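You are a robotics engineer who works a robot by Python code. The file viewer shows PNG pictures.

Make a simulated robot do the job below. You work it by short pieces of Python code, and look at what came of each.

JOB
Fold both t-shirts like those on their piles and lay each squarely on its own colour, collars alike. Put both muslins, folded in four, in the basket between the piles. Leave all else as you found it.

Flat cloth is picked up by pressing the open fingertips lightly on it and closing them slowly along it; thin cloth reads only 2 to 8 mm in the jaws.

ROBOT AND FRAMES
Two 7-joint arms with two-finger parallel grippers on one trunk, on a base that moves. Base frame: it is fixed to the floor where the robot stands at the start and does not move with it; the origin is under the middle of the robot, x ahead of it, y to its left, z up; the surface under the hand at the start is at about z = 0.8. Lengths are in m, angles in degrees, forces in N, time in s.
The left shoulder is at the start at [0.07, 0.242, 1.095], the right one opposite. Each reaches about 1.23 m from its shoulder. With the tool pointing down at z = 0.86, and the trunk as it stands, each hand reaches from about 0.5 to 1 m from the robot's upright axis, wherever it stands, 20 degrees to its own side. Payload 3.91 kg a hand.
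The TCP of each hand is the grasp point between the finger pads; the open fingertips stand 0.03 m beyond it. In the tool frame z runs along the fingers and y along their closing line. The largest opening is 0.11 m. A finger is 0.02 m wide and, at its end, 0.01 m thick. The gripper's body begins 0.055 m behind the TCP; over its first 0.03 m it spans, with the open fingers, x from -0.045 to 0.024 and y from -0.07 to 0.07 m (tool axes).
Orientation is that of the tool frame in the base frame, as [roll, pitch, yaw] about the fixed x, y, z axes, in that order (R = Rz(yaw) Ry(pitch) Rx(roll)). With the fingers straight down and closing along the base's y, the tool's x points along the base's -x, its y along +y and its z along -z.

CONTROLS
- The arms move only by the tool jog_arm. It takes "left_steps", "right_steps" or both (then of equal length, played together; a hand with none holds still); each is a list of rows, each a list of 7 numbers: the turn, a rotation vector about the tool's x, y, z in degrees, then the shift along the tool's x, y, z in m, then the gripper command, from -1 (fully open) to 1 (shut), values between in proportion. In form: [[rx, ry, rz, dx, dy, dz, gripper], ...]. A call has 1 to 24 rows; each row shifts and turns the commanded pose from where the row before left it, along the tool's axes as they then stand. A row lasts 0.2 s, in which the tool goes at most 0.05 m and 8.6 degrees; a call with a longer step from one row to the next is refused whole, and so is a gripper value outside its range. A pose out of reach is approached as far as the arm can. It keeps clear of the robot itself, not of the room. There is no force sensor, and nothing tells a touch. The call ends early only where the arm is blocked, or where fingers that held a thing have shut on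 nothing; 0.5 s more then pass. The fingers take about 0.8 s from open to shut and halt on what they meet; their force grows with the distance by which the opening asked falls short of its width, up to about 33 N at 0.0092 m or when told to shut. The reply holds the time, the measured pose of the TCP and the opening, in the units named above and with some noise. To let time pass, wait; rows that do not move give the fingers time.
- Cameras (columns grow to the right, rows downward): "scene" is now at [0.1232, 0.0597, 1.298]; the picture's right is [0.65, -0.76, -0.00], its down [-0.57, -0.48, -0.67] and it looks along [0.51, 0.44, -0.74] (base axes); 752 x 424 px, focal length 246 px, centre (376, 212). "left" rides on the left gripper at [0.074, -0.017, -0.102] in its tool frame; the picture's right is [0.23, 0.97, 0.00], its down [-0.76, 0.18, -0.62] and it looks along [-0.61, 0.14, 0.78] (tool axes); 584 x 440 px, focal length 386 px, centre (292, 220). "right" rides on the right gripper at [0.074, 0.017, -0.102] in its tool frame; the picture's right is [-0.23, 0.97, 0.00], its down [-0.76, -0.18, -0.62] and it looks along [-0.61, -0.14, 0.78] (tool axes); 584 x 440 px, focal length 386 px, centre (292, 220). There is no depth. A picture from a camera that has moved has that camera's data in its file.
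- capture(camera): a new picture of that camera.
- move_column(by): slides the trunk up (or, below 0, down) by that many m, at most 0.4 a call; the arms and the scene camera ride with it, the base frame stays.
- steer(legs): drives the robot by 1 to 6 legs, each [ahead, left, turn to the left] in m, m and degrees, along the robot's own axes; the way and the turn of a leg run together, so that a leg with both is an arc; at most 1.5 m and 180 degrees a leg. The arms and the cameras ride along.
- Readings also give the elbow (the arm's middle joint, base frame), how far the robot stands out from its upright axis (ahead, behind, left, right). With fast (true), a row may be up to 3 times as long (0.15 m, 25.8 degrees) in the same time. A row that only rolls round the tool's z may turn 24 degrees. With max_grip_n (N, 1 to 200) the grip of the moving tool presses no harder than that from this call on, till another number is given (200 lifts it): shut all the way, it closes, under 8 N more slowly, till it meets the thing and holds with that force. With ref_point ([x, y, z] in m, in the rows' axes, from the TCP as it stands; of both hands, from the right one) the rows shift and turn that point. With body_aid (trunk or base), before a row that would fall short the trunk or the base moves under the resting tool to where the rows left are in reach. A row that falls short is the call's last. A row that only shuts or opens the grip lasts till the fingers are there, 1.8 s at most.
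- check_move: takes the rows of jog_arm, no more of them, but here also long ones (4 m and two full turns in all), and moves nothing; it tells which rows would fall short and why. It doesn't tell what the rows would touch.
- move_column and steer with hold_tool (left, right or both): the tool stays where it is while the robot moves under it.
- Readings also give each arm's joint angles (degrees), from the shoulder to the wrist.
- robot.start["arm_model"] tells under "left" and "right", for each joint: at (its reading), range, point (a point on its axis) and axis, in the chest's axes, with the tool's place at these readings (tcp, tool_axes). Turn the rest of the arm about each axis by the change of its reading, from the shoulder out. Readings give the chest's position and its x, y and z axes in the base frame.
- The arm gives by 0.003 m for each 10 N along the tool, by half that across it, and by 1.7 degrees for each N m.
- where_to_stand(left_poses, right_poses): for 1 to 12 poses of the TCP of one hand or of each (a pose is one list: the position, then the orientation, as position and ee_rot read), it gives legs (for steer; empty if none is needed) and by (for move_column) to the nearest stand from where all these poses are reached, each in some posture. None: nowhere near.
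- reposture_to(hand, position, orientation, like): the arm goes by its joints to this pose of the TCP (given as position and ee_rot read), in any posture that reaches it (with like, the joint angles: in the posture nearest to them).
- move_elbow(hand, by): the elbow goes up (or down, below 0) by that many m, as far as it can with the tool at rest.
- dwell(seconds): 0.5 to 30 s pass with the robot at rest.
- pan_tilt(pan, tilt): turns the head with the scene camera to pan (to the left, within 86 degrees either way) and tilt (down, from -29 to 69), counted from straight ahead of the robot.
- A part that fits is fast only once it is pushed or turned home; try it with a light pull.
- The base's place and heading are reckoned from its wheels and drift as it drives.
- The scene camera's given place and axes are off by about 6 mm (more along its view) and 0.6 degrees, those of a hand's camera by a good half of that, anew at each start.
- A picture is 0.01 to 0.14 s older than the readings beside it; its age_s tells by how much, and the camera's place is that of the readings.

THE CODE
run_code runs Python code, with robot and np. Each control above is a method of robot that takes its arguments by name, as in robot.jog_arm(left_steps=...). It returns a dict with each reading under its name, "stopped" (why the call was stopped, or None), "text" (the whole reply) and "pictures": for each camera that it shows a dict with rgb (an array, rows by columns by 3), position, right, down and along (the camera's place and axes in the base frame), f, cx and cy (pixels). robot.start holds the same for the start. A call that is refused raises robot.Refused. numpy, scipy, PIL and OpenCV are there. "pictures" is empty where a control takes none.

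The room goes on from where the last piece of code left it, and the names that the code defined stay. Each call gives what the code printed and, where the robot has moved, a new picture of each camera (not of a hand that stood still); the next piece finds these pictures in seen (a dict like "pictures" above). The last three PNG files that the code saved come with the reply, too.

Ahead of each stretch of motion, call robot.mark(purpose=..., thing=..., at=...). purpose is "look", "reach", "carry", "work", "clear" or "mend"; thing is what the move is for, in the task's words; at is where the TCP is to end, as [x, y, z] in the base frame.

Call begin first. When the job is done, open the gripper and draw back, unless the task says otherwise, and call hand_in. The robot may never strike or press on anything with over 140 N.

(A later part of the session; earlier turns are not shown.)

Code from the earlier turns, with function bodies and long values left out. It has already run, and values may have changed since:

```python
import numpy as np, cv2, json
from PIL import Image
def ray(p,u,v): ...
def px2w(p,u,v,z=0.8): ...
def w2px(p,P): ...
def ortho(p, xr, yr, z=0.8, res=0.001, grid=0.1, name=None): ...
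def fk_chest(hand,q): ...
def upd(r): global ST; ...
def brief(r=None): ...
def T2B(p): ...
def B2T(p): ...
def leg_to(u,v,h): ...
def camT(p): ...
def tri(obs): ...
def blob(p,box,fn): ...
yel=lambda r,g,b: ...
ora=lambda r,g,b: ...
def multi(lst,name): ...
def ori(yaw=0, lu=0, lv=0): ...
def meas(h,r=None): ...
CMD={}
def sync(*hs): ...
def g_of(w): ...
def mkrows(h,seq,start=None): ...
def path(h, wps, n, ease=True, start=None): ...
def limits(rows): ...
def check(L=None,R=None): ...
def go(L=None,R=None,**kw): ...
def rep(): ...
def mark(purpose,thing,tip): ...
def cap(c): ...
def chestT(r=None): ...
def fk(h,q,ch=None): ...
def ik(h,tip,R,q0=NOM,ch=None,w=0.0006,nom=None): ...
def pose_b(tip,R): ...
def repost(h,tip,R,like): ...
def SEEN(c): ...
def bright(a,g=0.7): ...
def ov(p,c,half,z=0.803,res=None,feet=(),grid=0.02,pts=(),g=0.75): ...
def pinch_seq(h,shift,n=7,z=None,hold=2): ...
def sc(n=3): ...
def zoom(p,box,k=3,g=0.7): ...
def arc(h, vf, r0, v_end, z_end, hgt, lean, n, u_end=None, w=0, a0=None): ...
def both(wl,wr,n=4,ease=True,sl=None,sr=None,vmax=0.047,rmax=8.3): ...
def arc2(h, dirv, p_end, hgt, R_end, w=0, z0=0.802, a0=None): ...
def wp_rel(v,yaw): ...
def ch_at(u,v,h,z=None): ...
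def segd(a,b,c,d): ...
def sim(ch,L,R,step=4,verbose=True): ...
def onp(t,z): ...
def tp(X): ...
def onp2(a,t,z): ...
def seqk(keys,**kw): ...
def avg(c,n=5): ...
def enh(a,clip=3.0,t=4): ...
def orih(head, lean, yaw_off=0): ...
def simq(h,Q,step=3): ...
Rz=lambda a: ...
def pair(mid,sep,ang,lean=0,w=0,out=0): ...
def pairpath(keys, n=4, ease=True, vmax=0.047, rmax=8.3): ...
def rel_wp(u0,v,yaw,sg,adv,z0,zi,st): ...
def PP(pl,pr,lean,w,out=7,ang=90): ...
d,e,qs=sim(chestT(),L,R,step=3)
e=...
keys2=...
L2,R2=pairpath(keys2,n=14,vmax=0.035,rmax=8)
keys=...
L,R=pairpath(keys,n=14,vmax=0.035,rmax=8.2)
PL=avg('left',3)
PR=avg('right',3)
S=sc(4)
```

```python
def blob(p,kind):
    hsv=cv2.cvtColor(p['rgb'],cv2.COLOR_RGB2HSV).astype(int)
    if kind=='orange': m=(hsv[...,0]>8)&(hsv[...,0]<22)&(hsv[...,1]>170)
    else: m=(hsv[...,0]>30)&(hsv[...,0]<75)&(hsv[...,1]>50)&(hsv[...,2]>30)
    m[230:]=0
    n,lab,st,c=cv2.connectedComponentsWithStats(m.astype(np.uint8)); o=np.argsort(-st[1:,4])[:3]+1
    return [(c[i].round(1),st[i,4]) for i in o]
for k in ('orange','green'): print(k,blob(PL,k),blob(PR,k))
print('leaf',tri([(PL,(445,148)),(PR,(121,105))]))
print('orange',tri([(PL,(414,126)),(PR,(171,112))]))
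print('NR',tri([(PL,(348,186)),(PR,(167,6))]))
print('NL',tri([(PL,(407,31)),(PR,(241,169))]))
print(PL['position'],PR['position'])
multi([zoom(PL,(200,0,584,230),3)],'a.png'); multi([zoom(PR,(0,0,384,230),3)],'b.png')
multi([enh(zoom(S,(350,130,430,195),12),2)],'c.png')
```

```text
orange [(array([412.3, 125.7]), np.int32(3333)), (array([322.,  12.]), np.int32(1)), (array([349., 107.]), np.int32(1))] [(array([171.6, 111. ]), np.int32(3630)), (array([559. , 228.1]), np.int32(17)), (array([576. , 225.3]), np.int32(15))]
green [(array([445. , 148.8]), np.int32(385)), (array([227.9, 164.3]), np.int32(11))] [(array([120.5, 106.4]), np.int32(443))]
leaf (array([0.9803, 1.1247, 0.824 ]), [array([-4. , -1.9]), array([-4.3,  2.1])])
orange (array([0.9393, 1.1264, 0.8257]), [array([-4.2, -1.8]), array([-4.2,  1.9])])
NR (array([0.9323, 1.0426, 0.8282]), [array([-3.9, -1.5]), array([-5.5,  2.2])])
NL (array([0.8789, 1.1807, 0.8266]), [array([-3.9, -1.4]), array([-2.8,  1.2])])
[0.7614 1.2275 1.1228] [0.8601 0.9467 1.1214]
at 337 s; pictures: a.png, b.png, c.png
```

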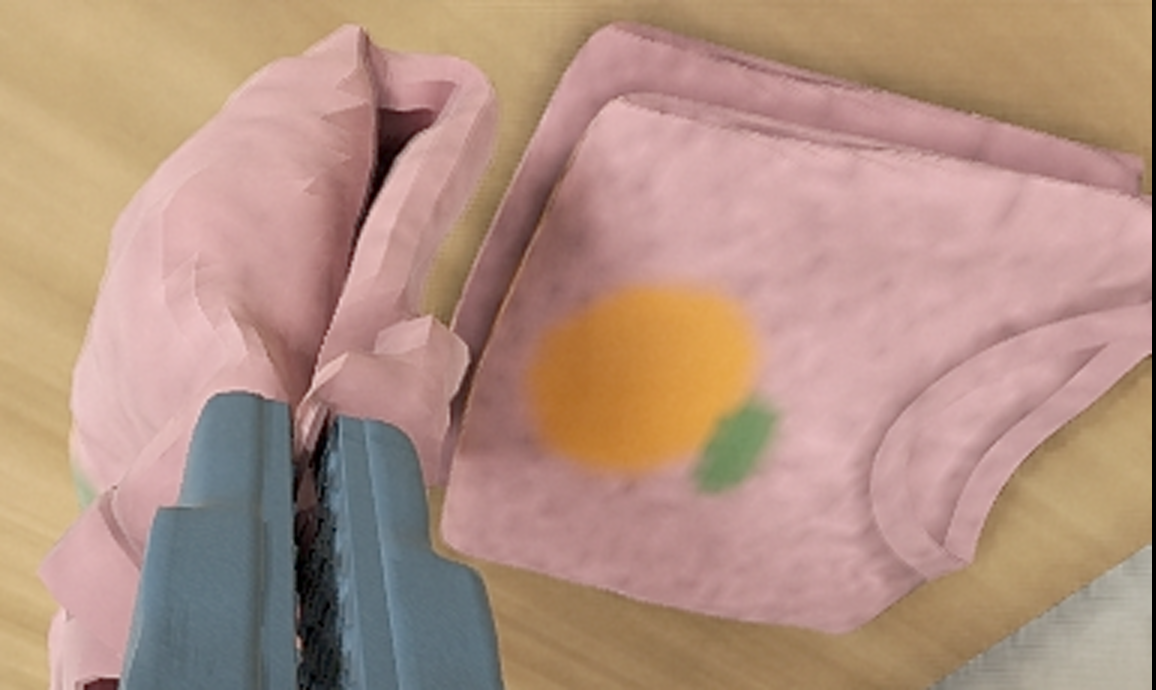

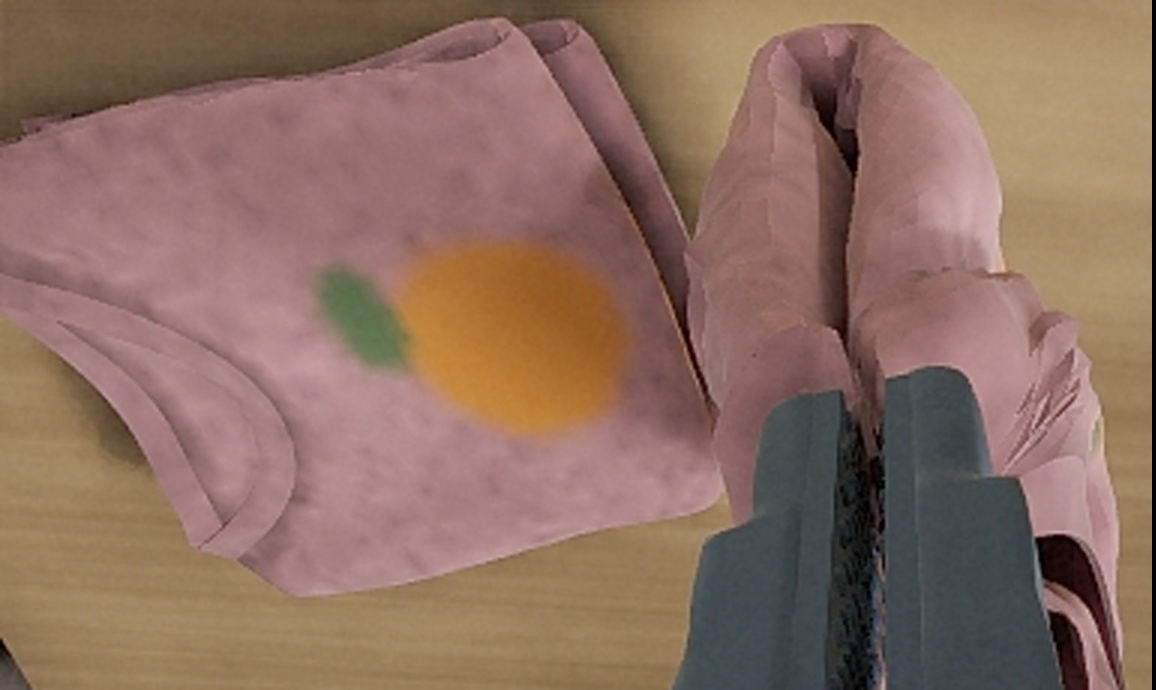

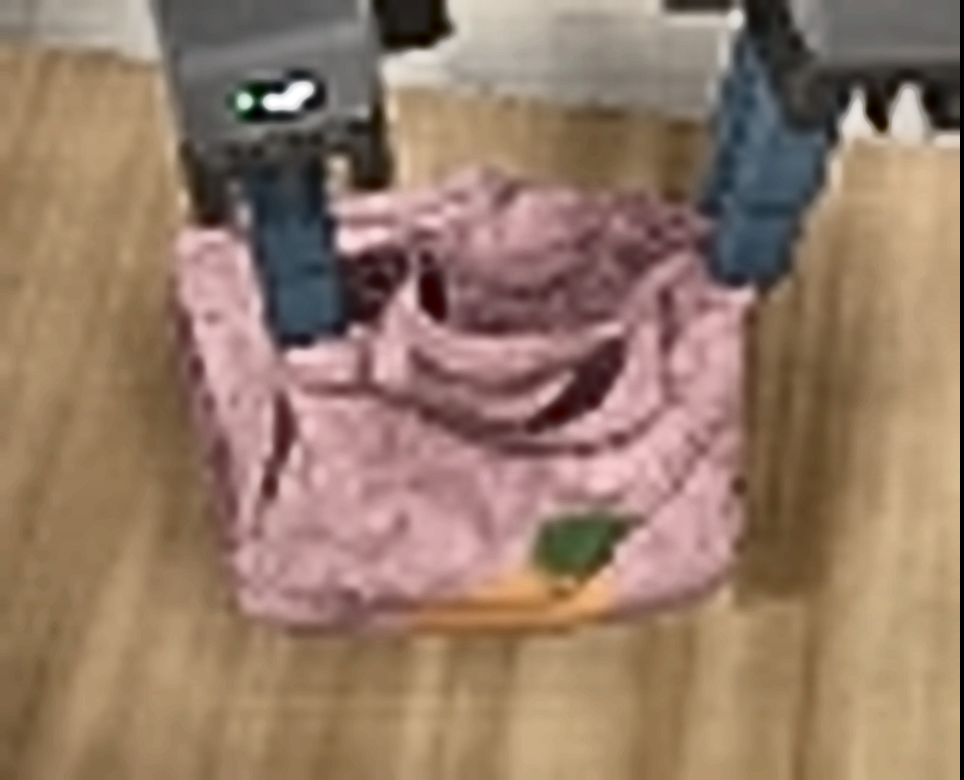

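```python
def pw(p,x,y,z): 
    d=ray(p,x,y); return p['position']+d*(z-p['position'][2])/d[2]
for z in (0.827,0.835):
    P={'NL_l':pw(PL,407,31,z),'NL_r':pw(PR,241,169,z),'NR_l':pw(PL,348,183,z),'NR_r':pw(PR,170,7,z),'FL_r':pw(PR,97,199,z),'FR_l':pw(PL,481,211,z),'CL_r':pw(PR,65,182,z),'CR_l':pw(PL,524,187,z)}
    a=np.radians(19.5); f=np.array([np.cos(a),np.sin(a),0]); e=np.array([-np.sin(a),np.cos(a),0])
    print(z); [print('  ',k,v.round(4),round(v@f,4),round(v@e,4)) for k,v in P.items()]
multi([enh(ov(PL,(0.80,1.1),0.25,z=0.80),3),enh(ov(PR,(0.80,1.1),0.25,z=0.80),3)],'a.png')
ml=(meas('left')[0]+meas('right')[0])/2; print(ml,ml@f,ml@e)
print('hang L',tri([(PL,(318,9)),(S,(370,180.5))]),'hang R',tri([(PR,(277,8)),(S,(411,178))]))
```

```text
0.827
   NL_l [0.8817 1.1816 0.827 ] 1.2256 0.8195
   NL_r [0.8762 1.1787 0.827 ] 1.2194 0.8186
   NR_l [0.935  1.0455 0.827 ] 1.2304 0.6734
   NR_r [0.9266 1.0416 0.827 ] 1.2212 0.6726
   FL_r [1.0203 1.2292 0.827 ] 1.3721 0.8181
   FR_l [1.075 1.092 0.827] 1.3778 0.6705
   CL_r [1.0452 1.2089 0.827 ] 1.3888 0.7907
   CR_l [1.0828 1.1367 0.827 ] 1.4001 0.7101
0.835
   NL_l [0.8785 1.1829 0.835 ] 1.2229 0.8218
   NL_r [0.8758 1.1724 0.835 ] 1.2169 0.8128
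   NR_l [0.9303 1.0504 0.835 ] 1.2276 0.6796
   NR_r [0.9248 1.0391 0.835 ] 1.2186 0.6708
   FL_r [1.016  1.2216 0.835 ] 1.3655 0.8124
   FR_l [1.0665 1.0957 0.835 ] 1.371 0.6768
   CL_r [1.0402 1.2018 0.835 ] 1.3817 0.7856
   CR_l [1.0741 1.1392 0.835 ] 1.3927 0.7153
[0.83   1.0953 0.9986] 1.148020951834805 0.7553833928356273
hang L (array([0.8115, 1.1677, 0.8671]), [array([-0. ,  0.6]), array([-0.1,  0.1])]) hang R (array([0.8534, 1.0228, 0.8628]), [array([ 1. , -2.7]), array([-0.3, -0.2])])
at 337 s; pictures: a.png
```

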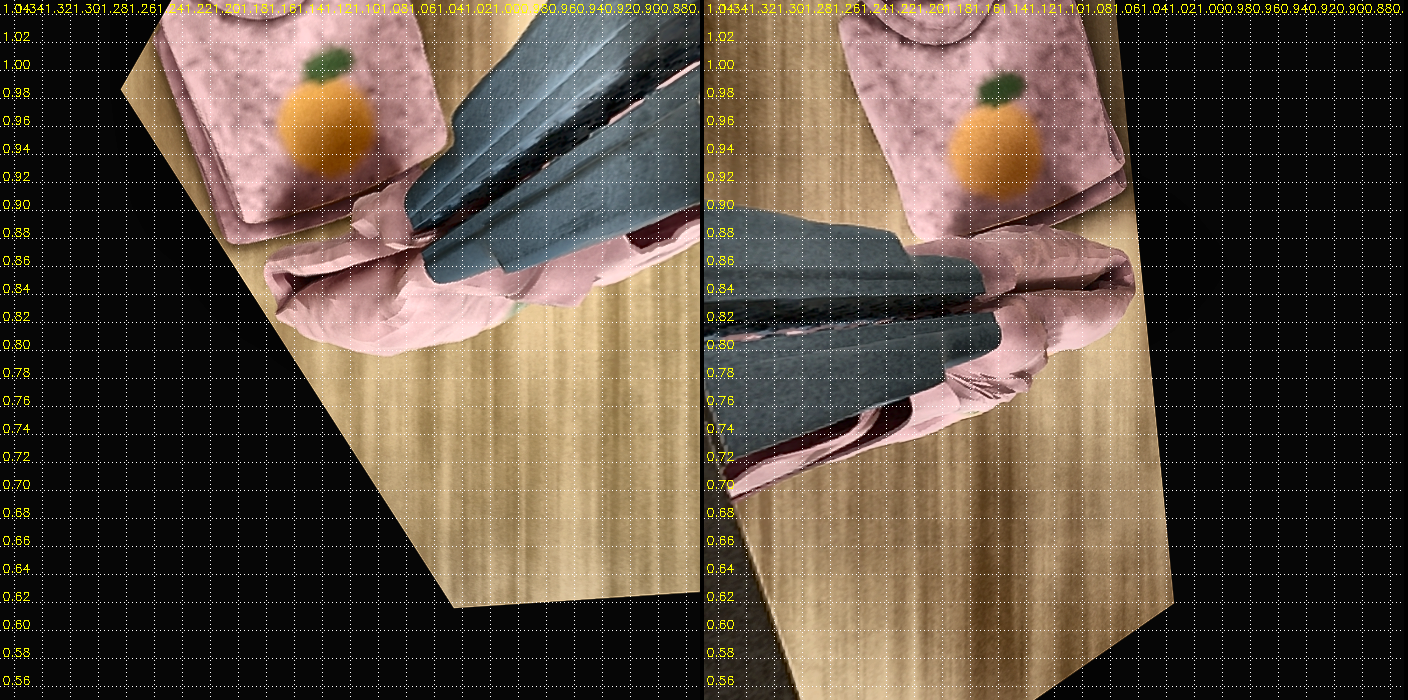

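```python
Image.fromarray(zoom(S,(120,110,380,240),5)).save('a.png')
for xy in [(148,192),(185,198),(289,214),(290,208),(327,131),(500,141),(700,171)]:
    print(xy,pw(S,*xy,0.0).round(3),pw(S,*xy,0.8).round(3))
F=np.array([np.cos(np.radians(19.5)),np.sin(np.radians(19.5)),0]); E=np.array([-F[1],F[0],0])
def PF(f_,e_,z): return F*f_+E*e_+np.array([0,0,z])
for lean in (0,8,15,22):
    Q=pair(PF(1.348,0.746,0.845),0.122,19.5,lean,0,7)
    for hh,q in zip(('left','right'),Q):
        qq,e_,er=ik(hh,q[0],q[1],q0=np.array(ST[hh+'_joint angles']),nom=np.array(ST[hh+'_joint angles']))
        pts=fk(hh,qq)[2]; cam=q[0]+q[1]@np.array([0.074,0.017 if hh=='right' else -0.017,-0.132])
        print(lean,hh,round(e_,4),qq.round(),'wrist',pts[5].round(3),'cam',cam.round(3),'body',[(q[0]+q[1]@np.array([0.024,sg*0.07,-0.115]))[0].round(3) for sg in (1,-1)])
```

```text
(148, 192) [1.154 3.065 0.   ] [0.67  2.015 0.8  ]
(185, 198) [1.147 2.734 0.   ] [0.667 1.857 0.8  ]
(289, 214) [1.138 1.867 0.   ] [0.663 1.44  0.8  ]
(290, 208) [1.192 1.88  0.   ] [0.689 1.446 0.8  ]
(327, 131) [2.136 1.857 0.   ] [1.142 1.435 0.8  ]
(500, 141) [2.263 0.2   0.   ] [1.203 0.64  0.8  ]
(700, 171) [ 2.144 -1.444  0.   ] [ 1.146 -0.15   0.8  ]
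0 left 0.0 [  78.   19. -102.   65.   90.  -65.  -34.] wrist [0.992 1.236 1.063] cam [0.955 1.289 0.967] body [np.float64(1.055), np.float64(0.923)]
0 right 0.0 [  82.   19. -110.   60.  101.  -63.  -61.] wrist [1.051 1.07  1.063] cam [1.056 1.006 0.967] body [np.float64(0.989), np.float64(1.121)]
8 left 0.0 [ 77.  17. -99.  58.  97. -71. -40.] wrist [1.021 1.246 1.061] cam [0.972 1.295 0.968] body [np.float64(1.069), np.float64(0.938)]
8 right 0.0 [  81.   16. -109.   52.  106.  -72.  -67.] wrist [1.08  1.081 1.061] cam [1.073 1.011 0.968] body [np.float64(1.004), np.float64(1.135)]
15 left 0.0 [ 76.  14. -97.  51. 102. -78. -46.] wrist [1.046 1.255 1.056] cam [0.987 1.301 0.967] body [np.float64(1.08), np.float64(0.952)]
15 right 0.0 [  79.   12. -108.   44.  109.  -80.  -71.] wrist [1.104 1.09  1.056] cam [1.087 1.017 0.967] body [np.float64(1.019), np.float64(1.146)]
22 left 0.0 [ 74.  11. -95.  43. 105. -85. -51.] wrist [1.07  1.263 1.047] cam [1.001 1.306 0.964] body [np.float64(1.09), np.float64(0.967)]
22 right 0.0001 [  77.    6. -106.   32.  111.  -89.  -76.] wrist [1.128 1.098 1.047] cam [1.102 1.022 0.964] body [np.float64(1.034), np.float64(1.155)]
at 337 s; pictures: a.png
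```

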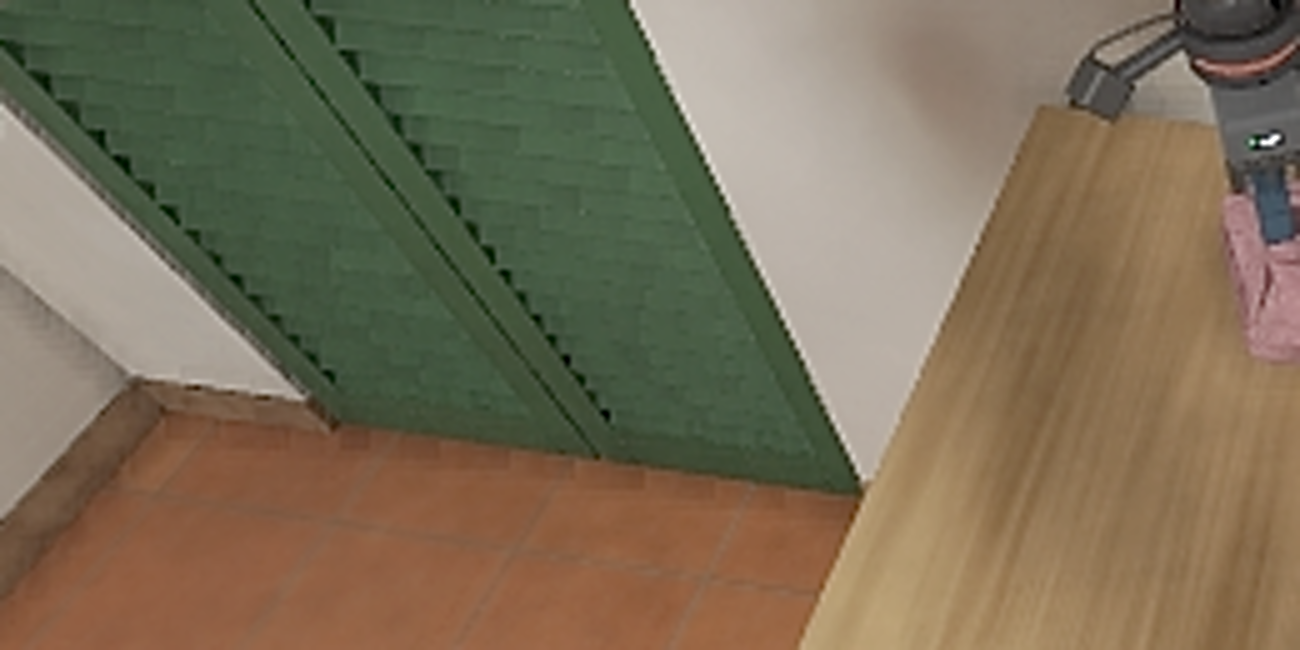

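```python
def KP(t,f_,e_,z,sep,lean,w=0,ang=19.5,out=7):
    p=PF(f_,e_,z); return (t,p[0],p[1],p[2],sep,ang,lean,w,out)
ml=(CMD['left'][0]+CMD['right'][0])/2; d=CMD['left'][0]-CMD['right'][0]; ang0=np.degrees(np.arctan2(-d[0],d[1])); print(ang0,np.linalg.norm(d))
keys=[(0,*ml,np.linalg.norm(d),ang0,0,0,7),KP(0.27,1.212,0.747,0.982,0.122,0),KP(0.42,1.234,0.746,0.957,0.123,2),KP(0.58,1.279,0.746,0.942,0.123,8),KP(0.74,1.320,0.746,0.911,0.123,10),KP(0.88,1.340,0.746,0.877,0.123,7),KP(1,1.344,0.746,0.852,0.123,4)]
L,R=pairpath(keys,n=18,vmax=0.03)
print(len(L),sim(chestT(),L,R,step=3,verbose=False)[:2])
mark('carry','folded pink t-shirt onto the pink pile',L[-1][0])
if check(L,R): go(L,R)
PL=avg('left',3); PR=avg('right',3); S=sc(5)
multi([bright(PL['rgb'],0.7),bright(PR['rgb'],0.7)],'b.png')
corn=[PF(1.224,0.672,0),PF(1.224,0.819,0),PF(1.374,0.819,0),PF(1.374,0.672,0)]
multi([ov(PL,(0.97,1.14),0.14,z=0.835,pts=corn),ov(PR,(0.97,1.14),0.14,z=0.835,pts=corn)],'a.png')
multi([zoom(S,(335,115,435,195),8),ov(S,(0.97,1.14),0.14,z=0.84,pts=corn)],'c.png')
```

```text
19.114083311084674 0.11827304785338655
18 (np.float64(0.171), np.float64(0.0))
left 18 rows, max step [0.028 3.122]
right 18 rows, max step [0.028 3.122]
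every row is in reach
left tip [0.9968 1.2092 0.8544] err mm [-0.5 -0.6  2.4] rot err [0.2 0.  0.2] w 0.0043 q [79.4, 19.3, -102.0, 65.5, 94.1, -67.8, -34.5]
right tip [1.0378 1.0927 0.8547] err mm [-0.7 -1.2  2.7] rot err [ 0.1 -0.1  0. ] w 0.0039 q [83.6, 19.5, -110.4, 60.9, 104.1, -66.7, -62.0]
t 341.2 chest [-0.074, 1.0279, 1.344]
at 341 s; pictures: scene, right, left, b.png, a.png, c.png
```

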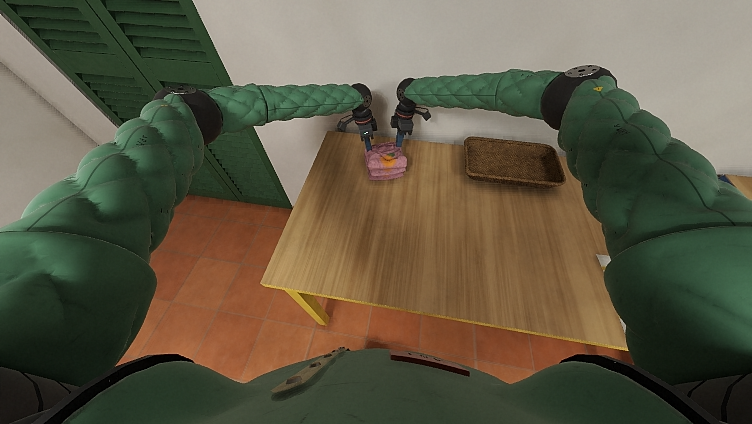

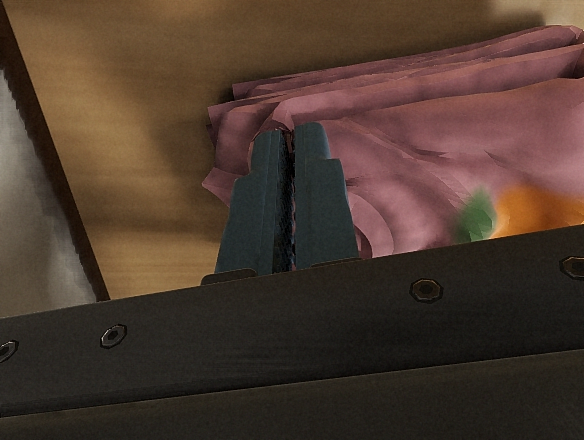

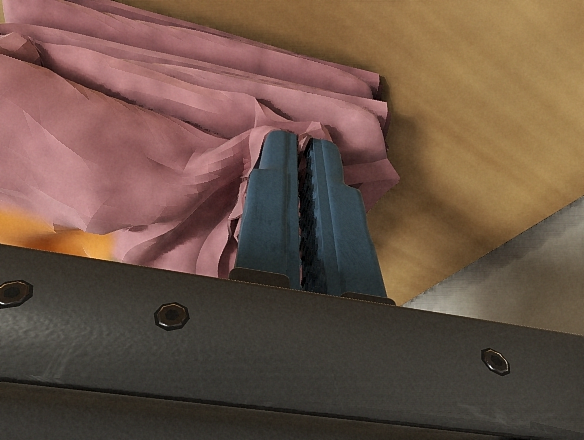

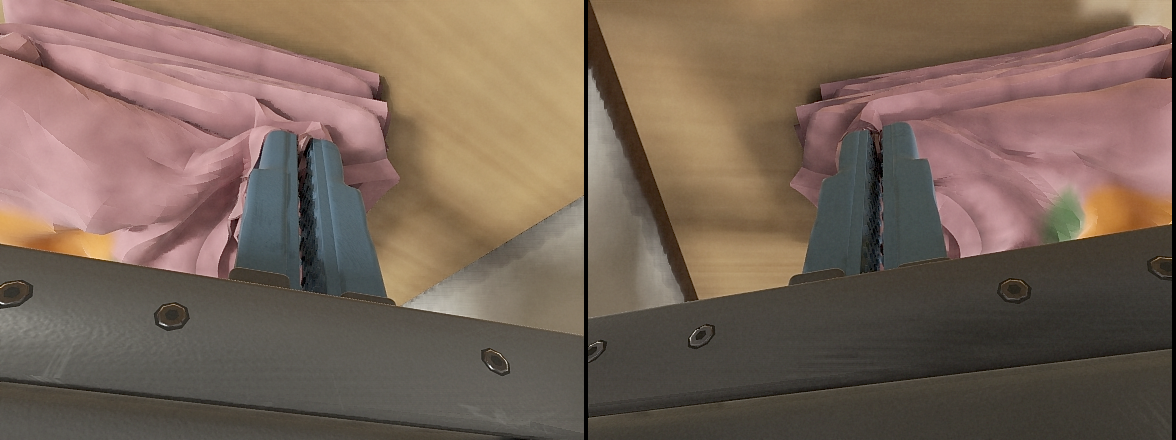

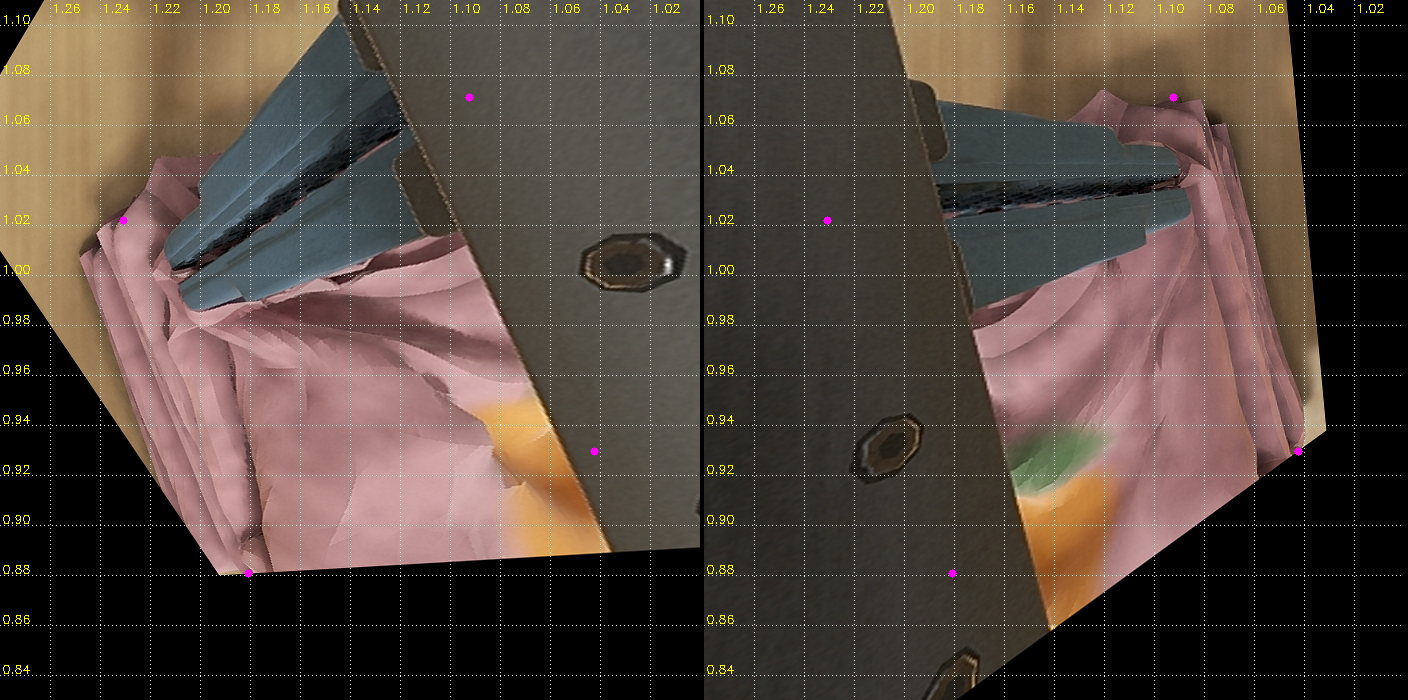

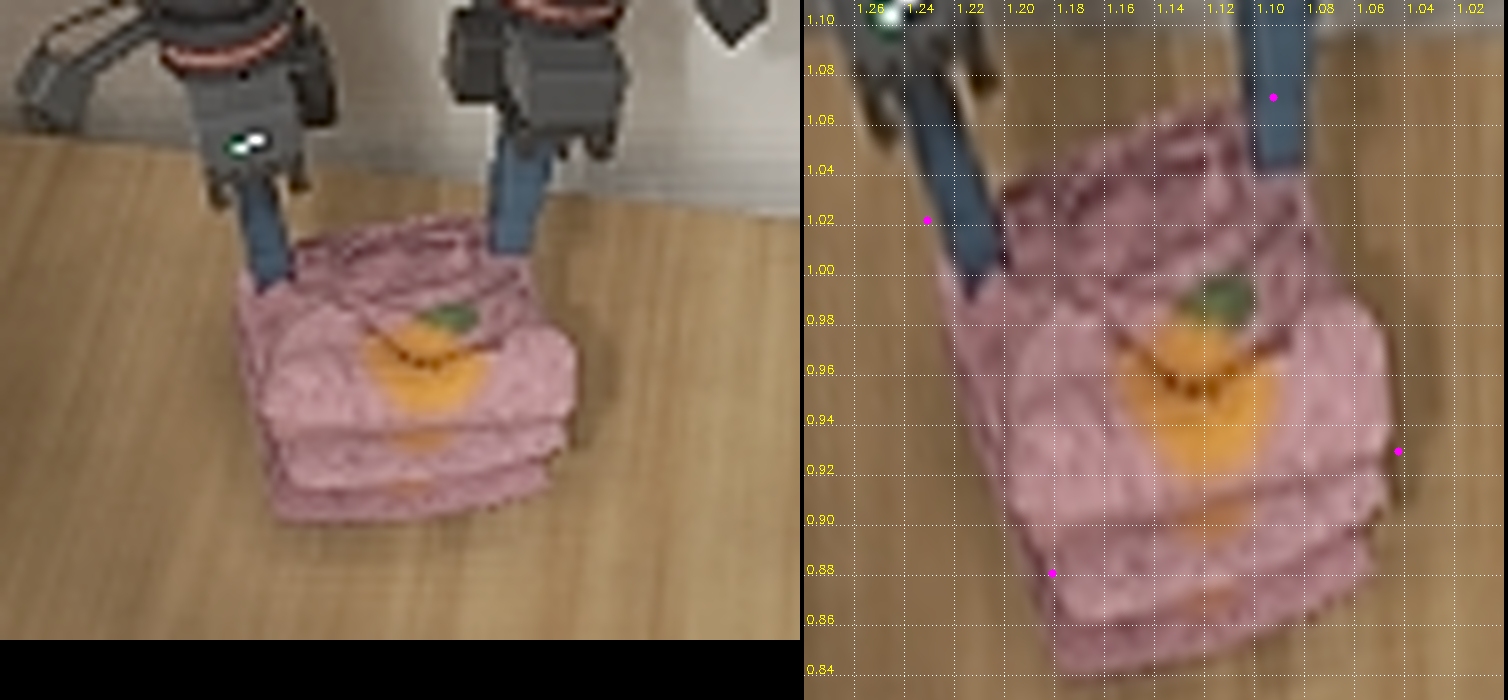

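```python
keys=[KP(0,1.344,0.746,0.852,0.123,4),KP(0.5,1.350,0.746,0.863,0.124,4),KP(1,1.353,0.746,0.858,0.125,3)]
L,R=pairpath(keys,n=4)
go(L,R)
S1=sc(5)
keys=[KP(0,1.353,0.746,0.858,0.125,3),KP(1,1.353+0.017,0.746,0.860,0.125,-7,0.038)]
L,R=pairpath(keys,n=5)
mark('clear','pink t-shirt on its pile',L[-1][0])
go(L,R)
PL=avg('left',3); PR=avg('right',3); S=sc(5)
multi([bright(PL['rgb'],0.7),bright(PR['rgb'],0.7)],'b.png')
multi([zoom(S1,(345,120,430,190),9),zoom(S,(345,120,430,190),9)],'c.png')
```

```text
left tip [1.0051 1.2126 0.8609] err mm [-0.4 -1.1  2.9] rot err [ 0.  -0.   0.2] w 0.0043 q [79.7, 19.3, -101.5, 65.1, 93.4, -67.8, -34.8]
right tip [1.046  1.0948 0.8592] err mm [-1.2 -1.1  1.2] rot err [-0.   0.1  0.1] w 0.0039 q [83.6, 19.2, -109.8, 60.0, 103.6, -66.7, -62.4]
t 343.1 chest [-0.0736, 1.0282, 1.3439]
left tip [1.0208 1.2177 0.8621] err mm [-0.7 -1.8  2.1] rot err [ 0.  -0.2  0.1] w 0.0382 q [81.4, 20.4, -104.9, 69.4, 84.8, -60.4, -28.0]
right tip [1.0625 1.1006 0.8607] err mm [-0.7 -1.   0.7] rot err [-0.1  0.  -0. ] w 0.0378 q [84.3, 21.3, -110.8, 64.9, 96.7, -56.9, -57.2]
t 346.0 chest [-0.0734, 1.0281, 1.3452]
at 346 s; pictures: scene, right, left, b.png, c.png
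```

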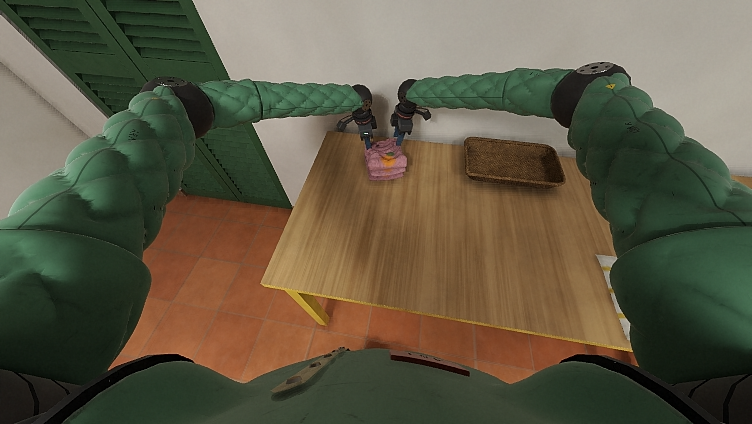

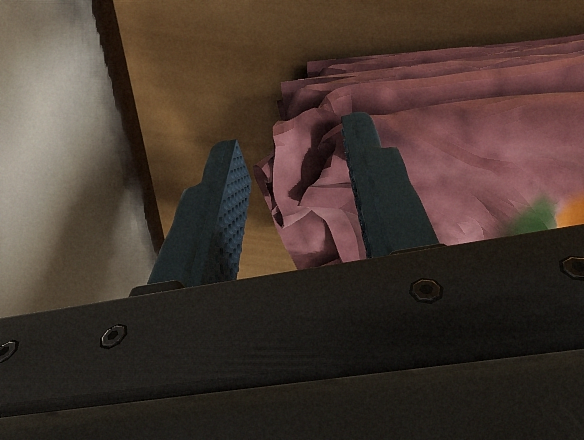

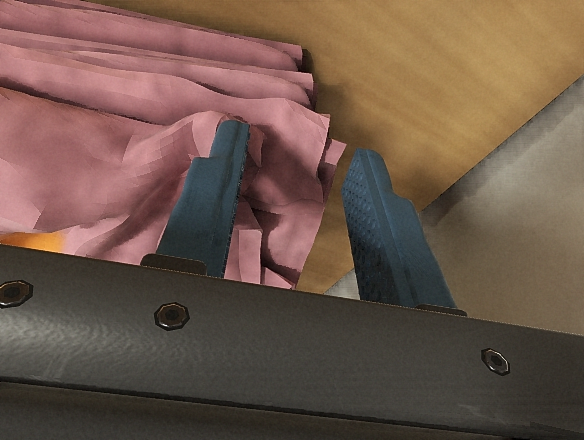

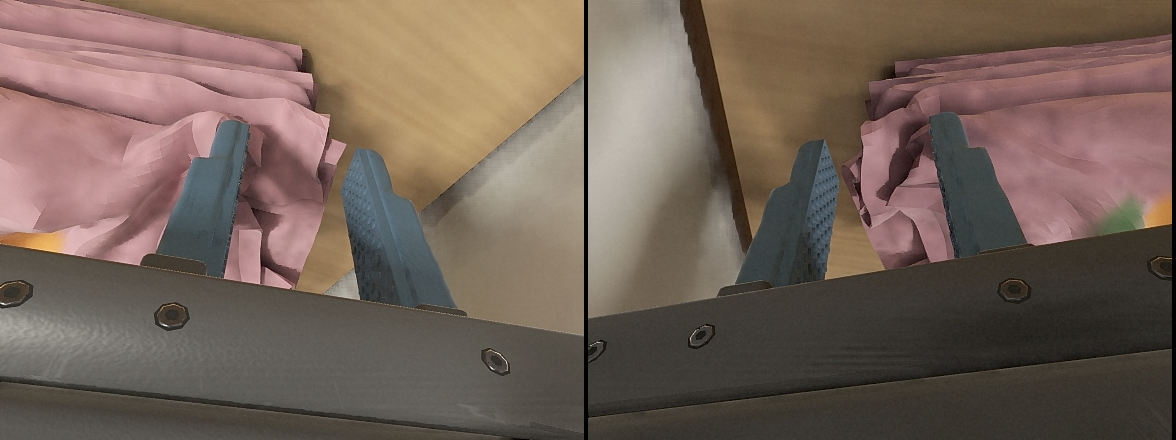

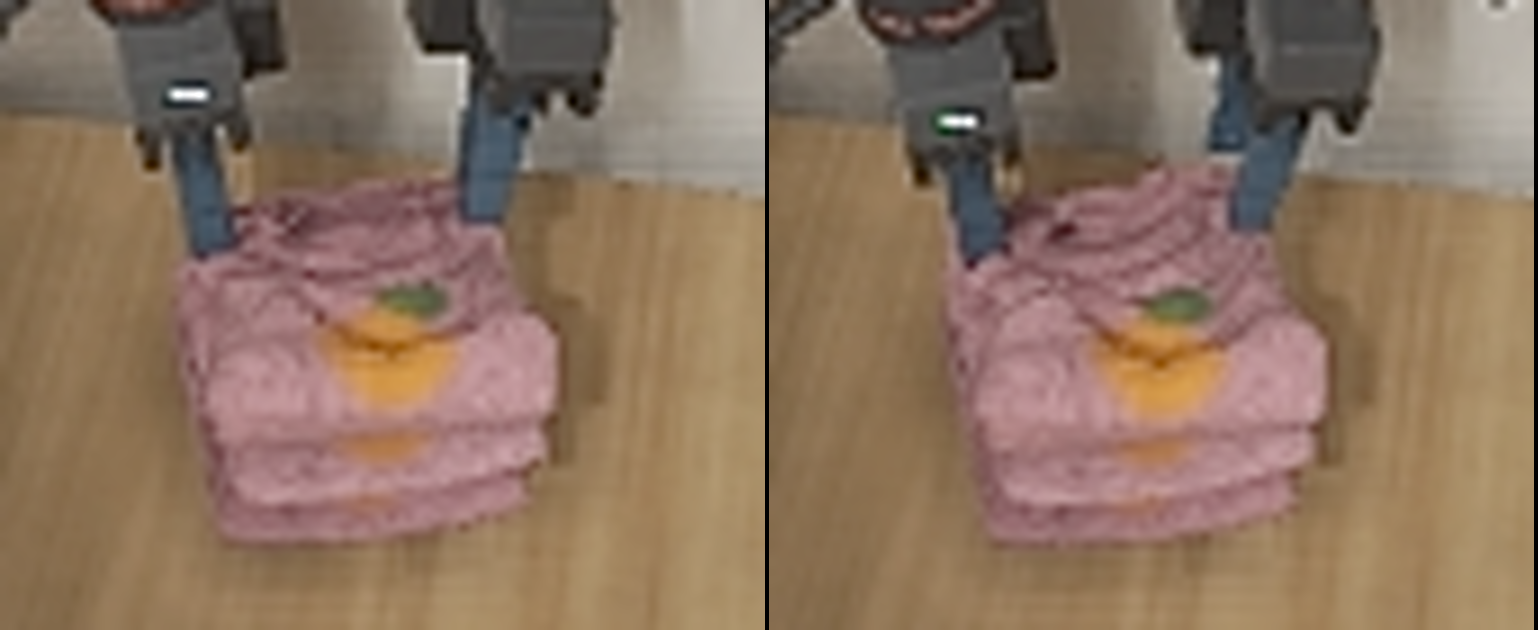

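```python
keys=[KP(0,1.370,0.746,0.860,0.125,-7,0.038),KP(0.45,1.366,0.746,0.895,0.13,-7,0.03),KP(1,1.315,0.746,0.935,0.14,-3,0.012)]
L,R=pairpath(keys,n=6)
mark('clear','pink t-shirt on its pile',L[-1][0])
go(L,R)
PL=avg('left',3); PR=avg('right',3); S=sc(6)
multi([zoom(PL,(100,0,500,280),2),zoom(PR,(84,0,484,280),2)],'b.png')
multi([ov(PL,(0.98,1.14),0.13,z=0.86,pts=corn),ov(PR,(0.98,1.14),0.13,z=0.86,pts=corn)],'a.png')
multi([zoom(S,(345,120,430,190),10)],'c.png')
```

```text
left tip [0.9659 1.2071 0.938 ] err mm [-1.3 -1.1  3. ] rot err [ 0.2 -0.  -0. ] w 0.0121 q [85.7, 25.1, -103.1, 80.8, 87.8, -66.8, -23.5]
right tip [1.0128 1.0749 0.9364] err mm [-1.2 -1.3  1.4] rot err [ 0.1  0.  -0.3] w 0.0117 q [90.4, 27.2, -111.2, 77.0, 98.8, -62.5, -52.5]
t 347.9 chest [-0.0743, 1.0276, 1.3458]
at 348 s; pictures: scene, right, left, b.png, a.png, c.png
```

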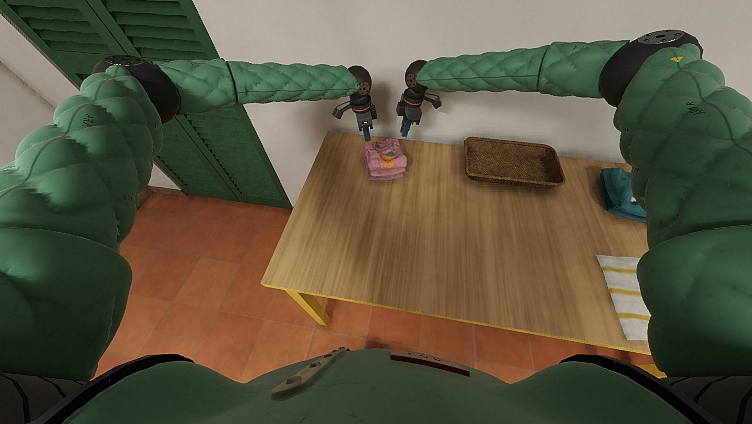

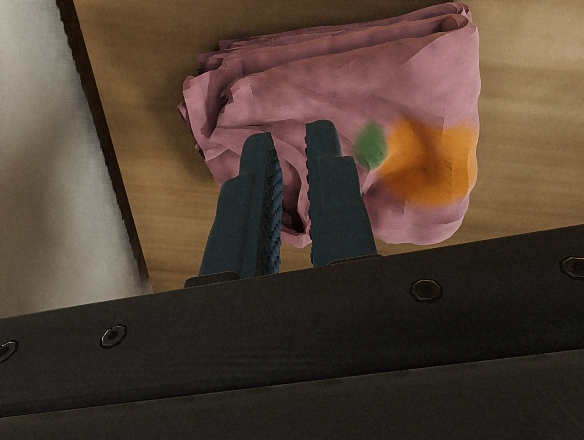

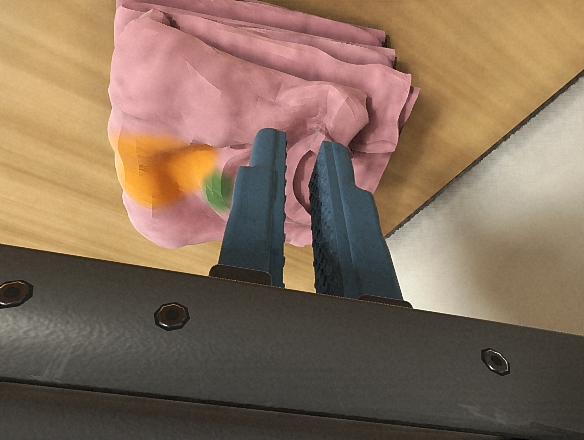

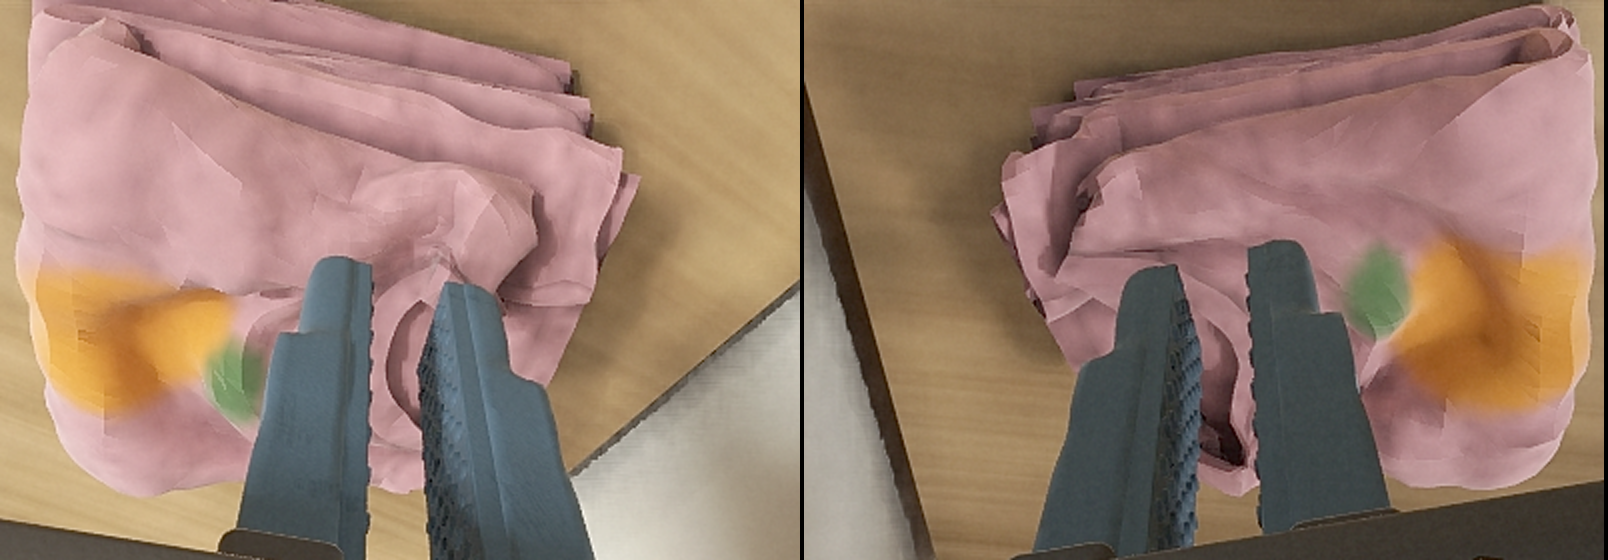

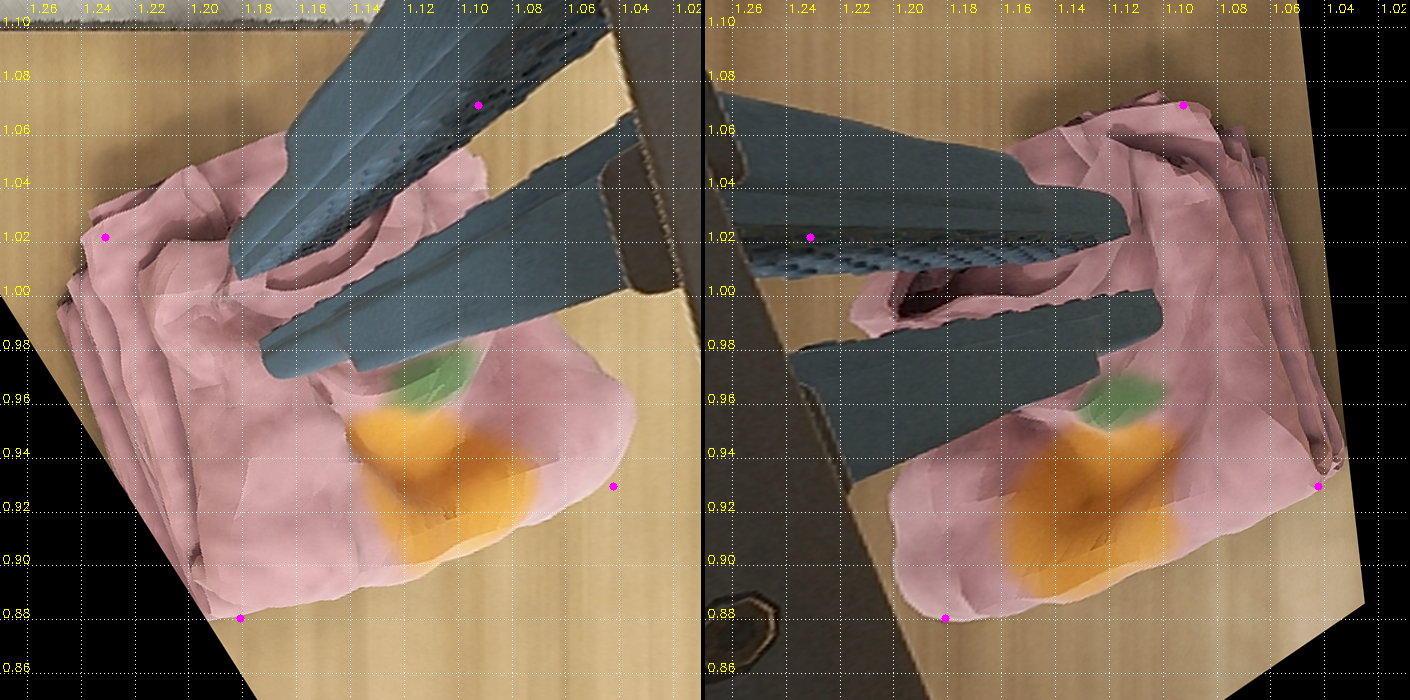

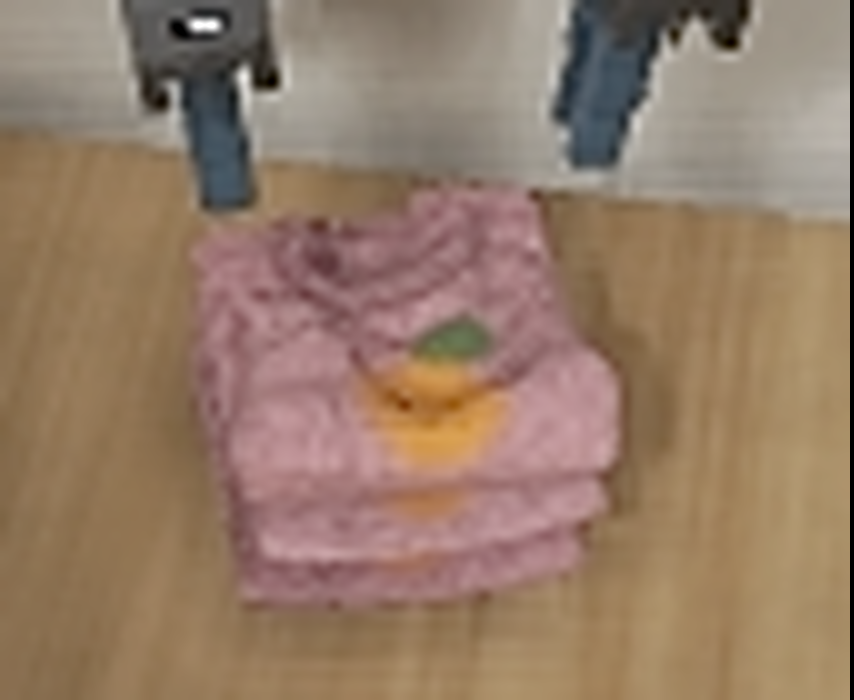

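```python
def fe(X): return np.array([X@F,X@E,X[2]]).round(4)
for k in ('green',): print(k,blob(PL,k),blob(PR,k))
gl=blob(PL,'green')[0][0]; gr=blob(PR,'green')[0][0]
X,res=tri([(PL,gl),(PR,gr)]); print('leaf',fe(X),res)
X,res=tri([(PL,gl),(PR,gr),(S,(390.5,154))]); print('leaf3',fe(X),res)
X,res=tri([(PL,(153,163)),(PR,(428,165))]); print('dent',fe(X),res)
multi([enh(zoom(PL,(100,0,430,260),4,0.8),2)],'a.png'); multi([enh(zoom(PR,(170,0,500,260),4,0.8),2)],'b.png')
```

```text
green [(array([217.3, 191.8]), np.int32(701))] [(array([370.7, 147.2]), np.int32(849))]
leaf [1.2815 0.7268 0.8654] [array([-4. , -0.5]), array([-4.6,  0.8])]
leaf3 [1.2814 0.7269 0.8651] [array([-4.1, -0.9]), array([-4.4,  0.6]), array([-0. , -0.1])]
dent [1.2452 0.7454 0.8686] [array([2.2, 0. ]), array([2.1, 0. ])]
at 348 s; pictures: a.png, b.png
```

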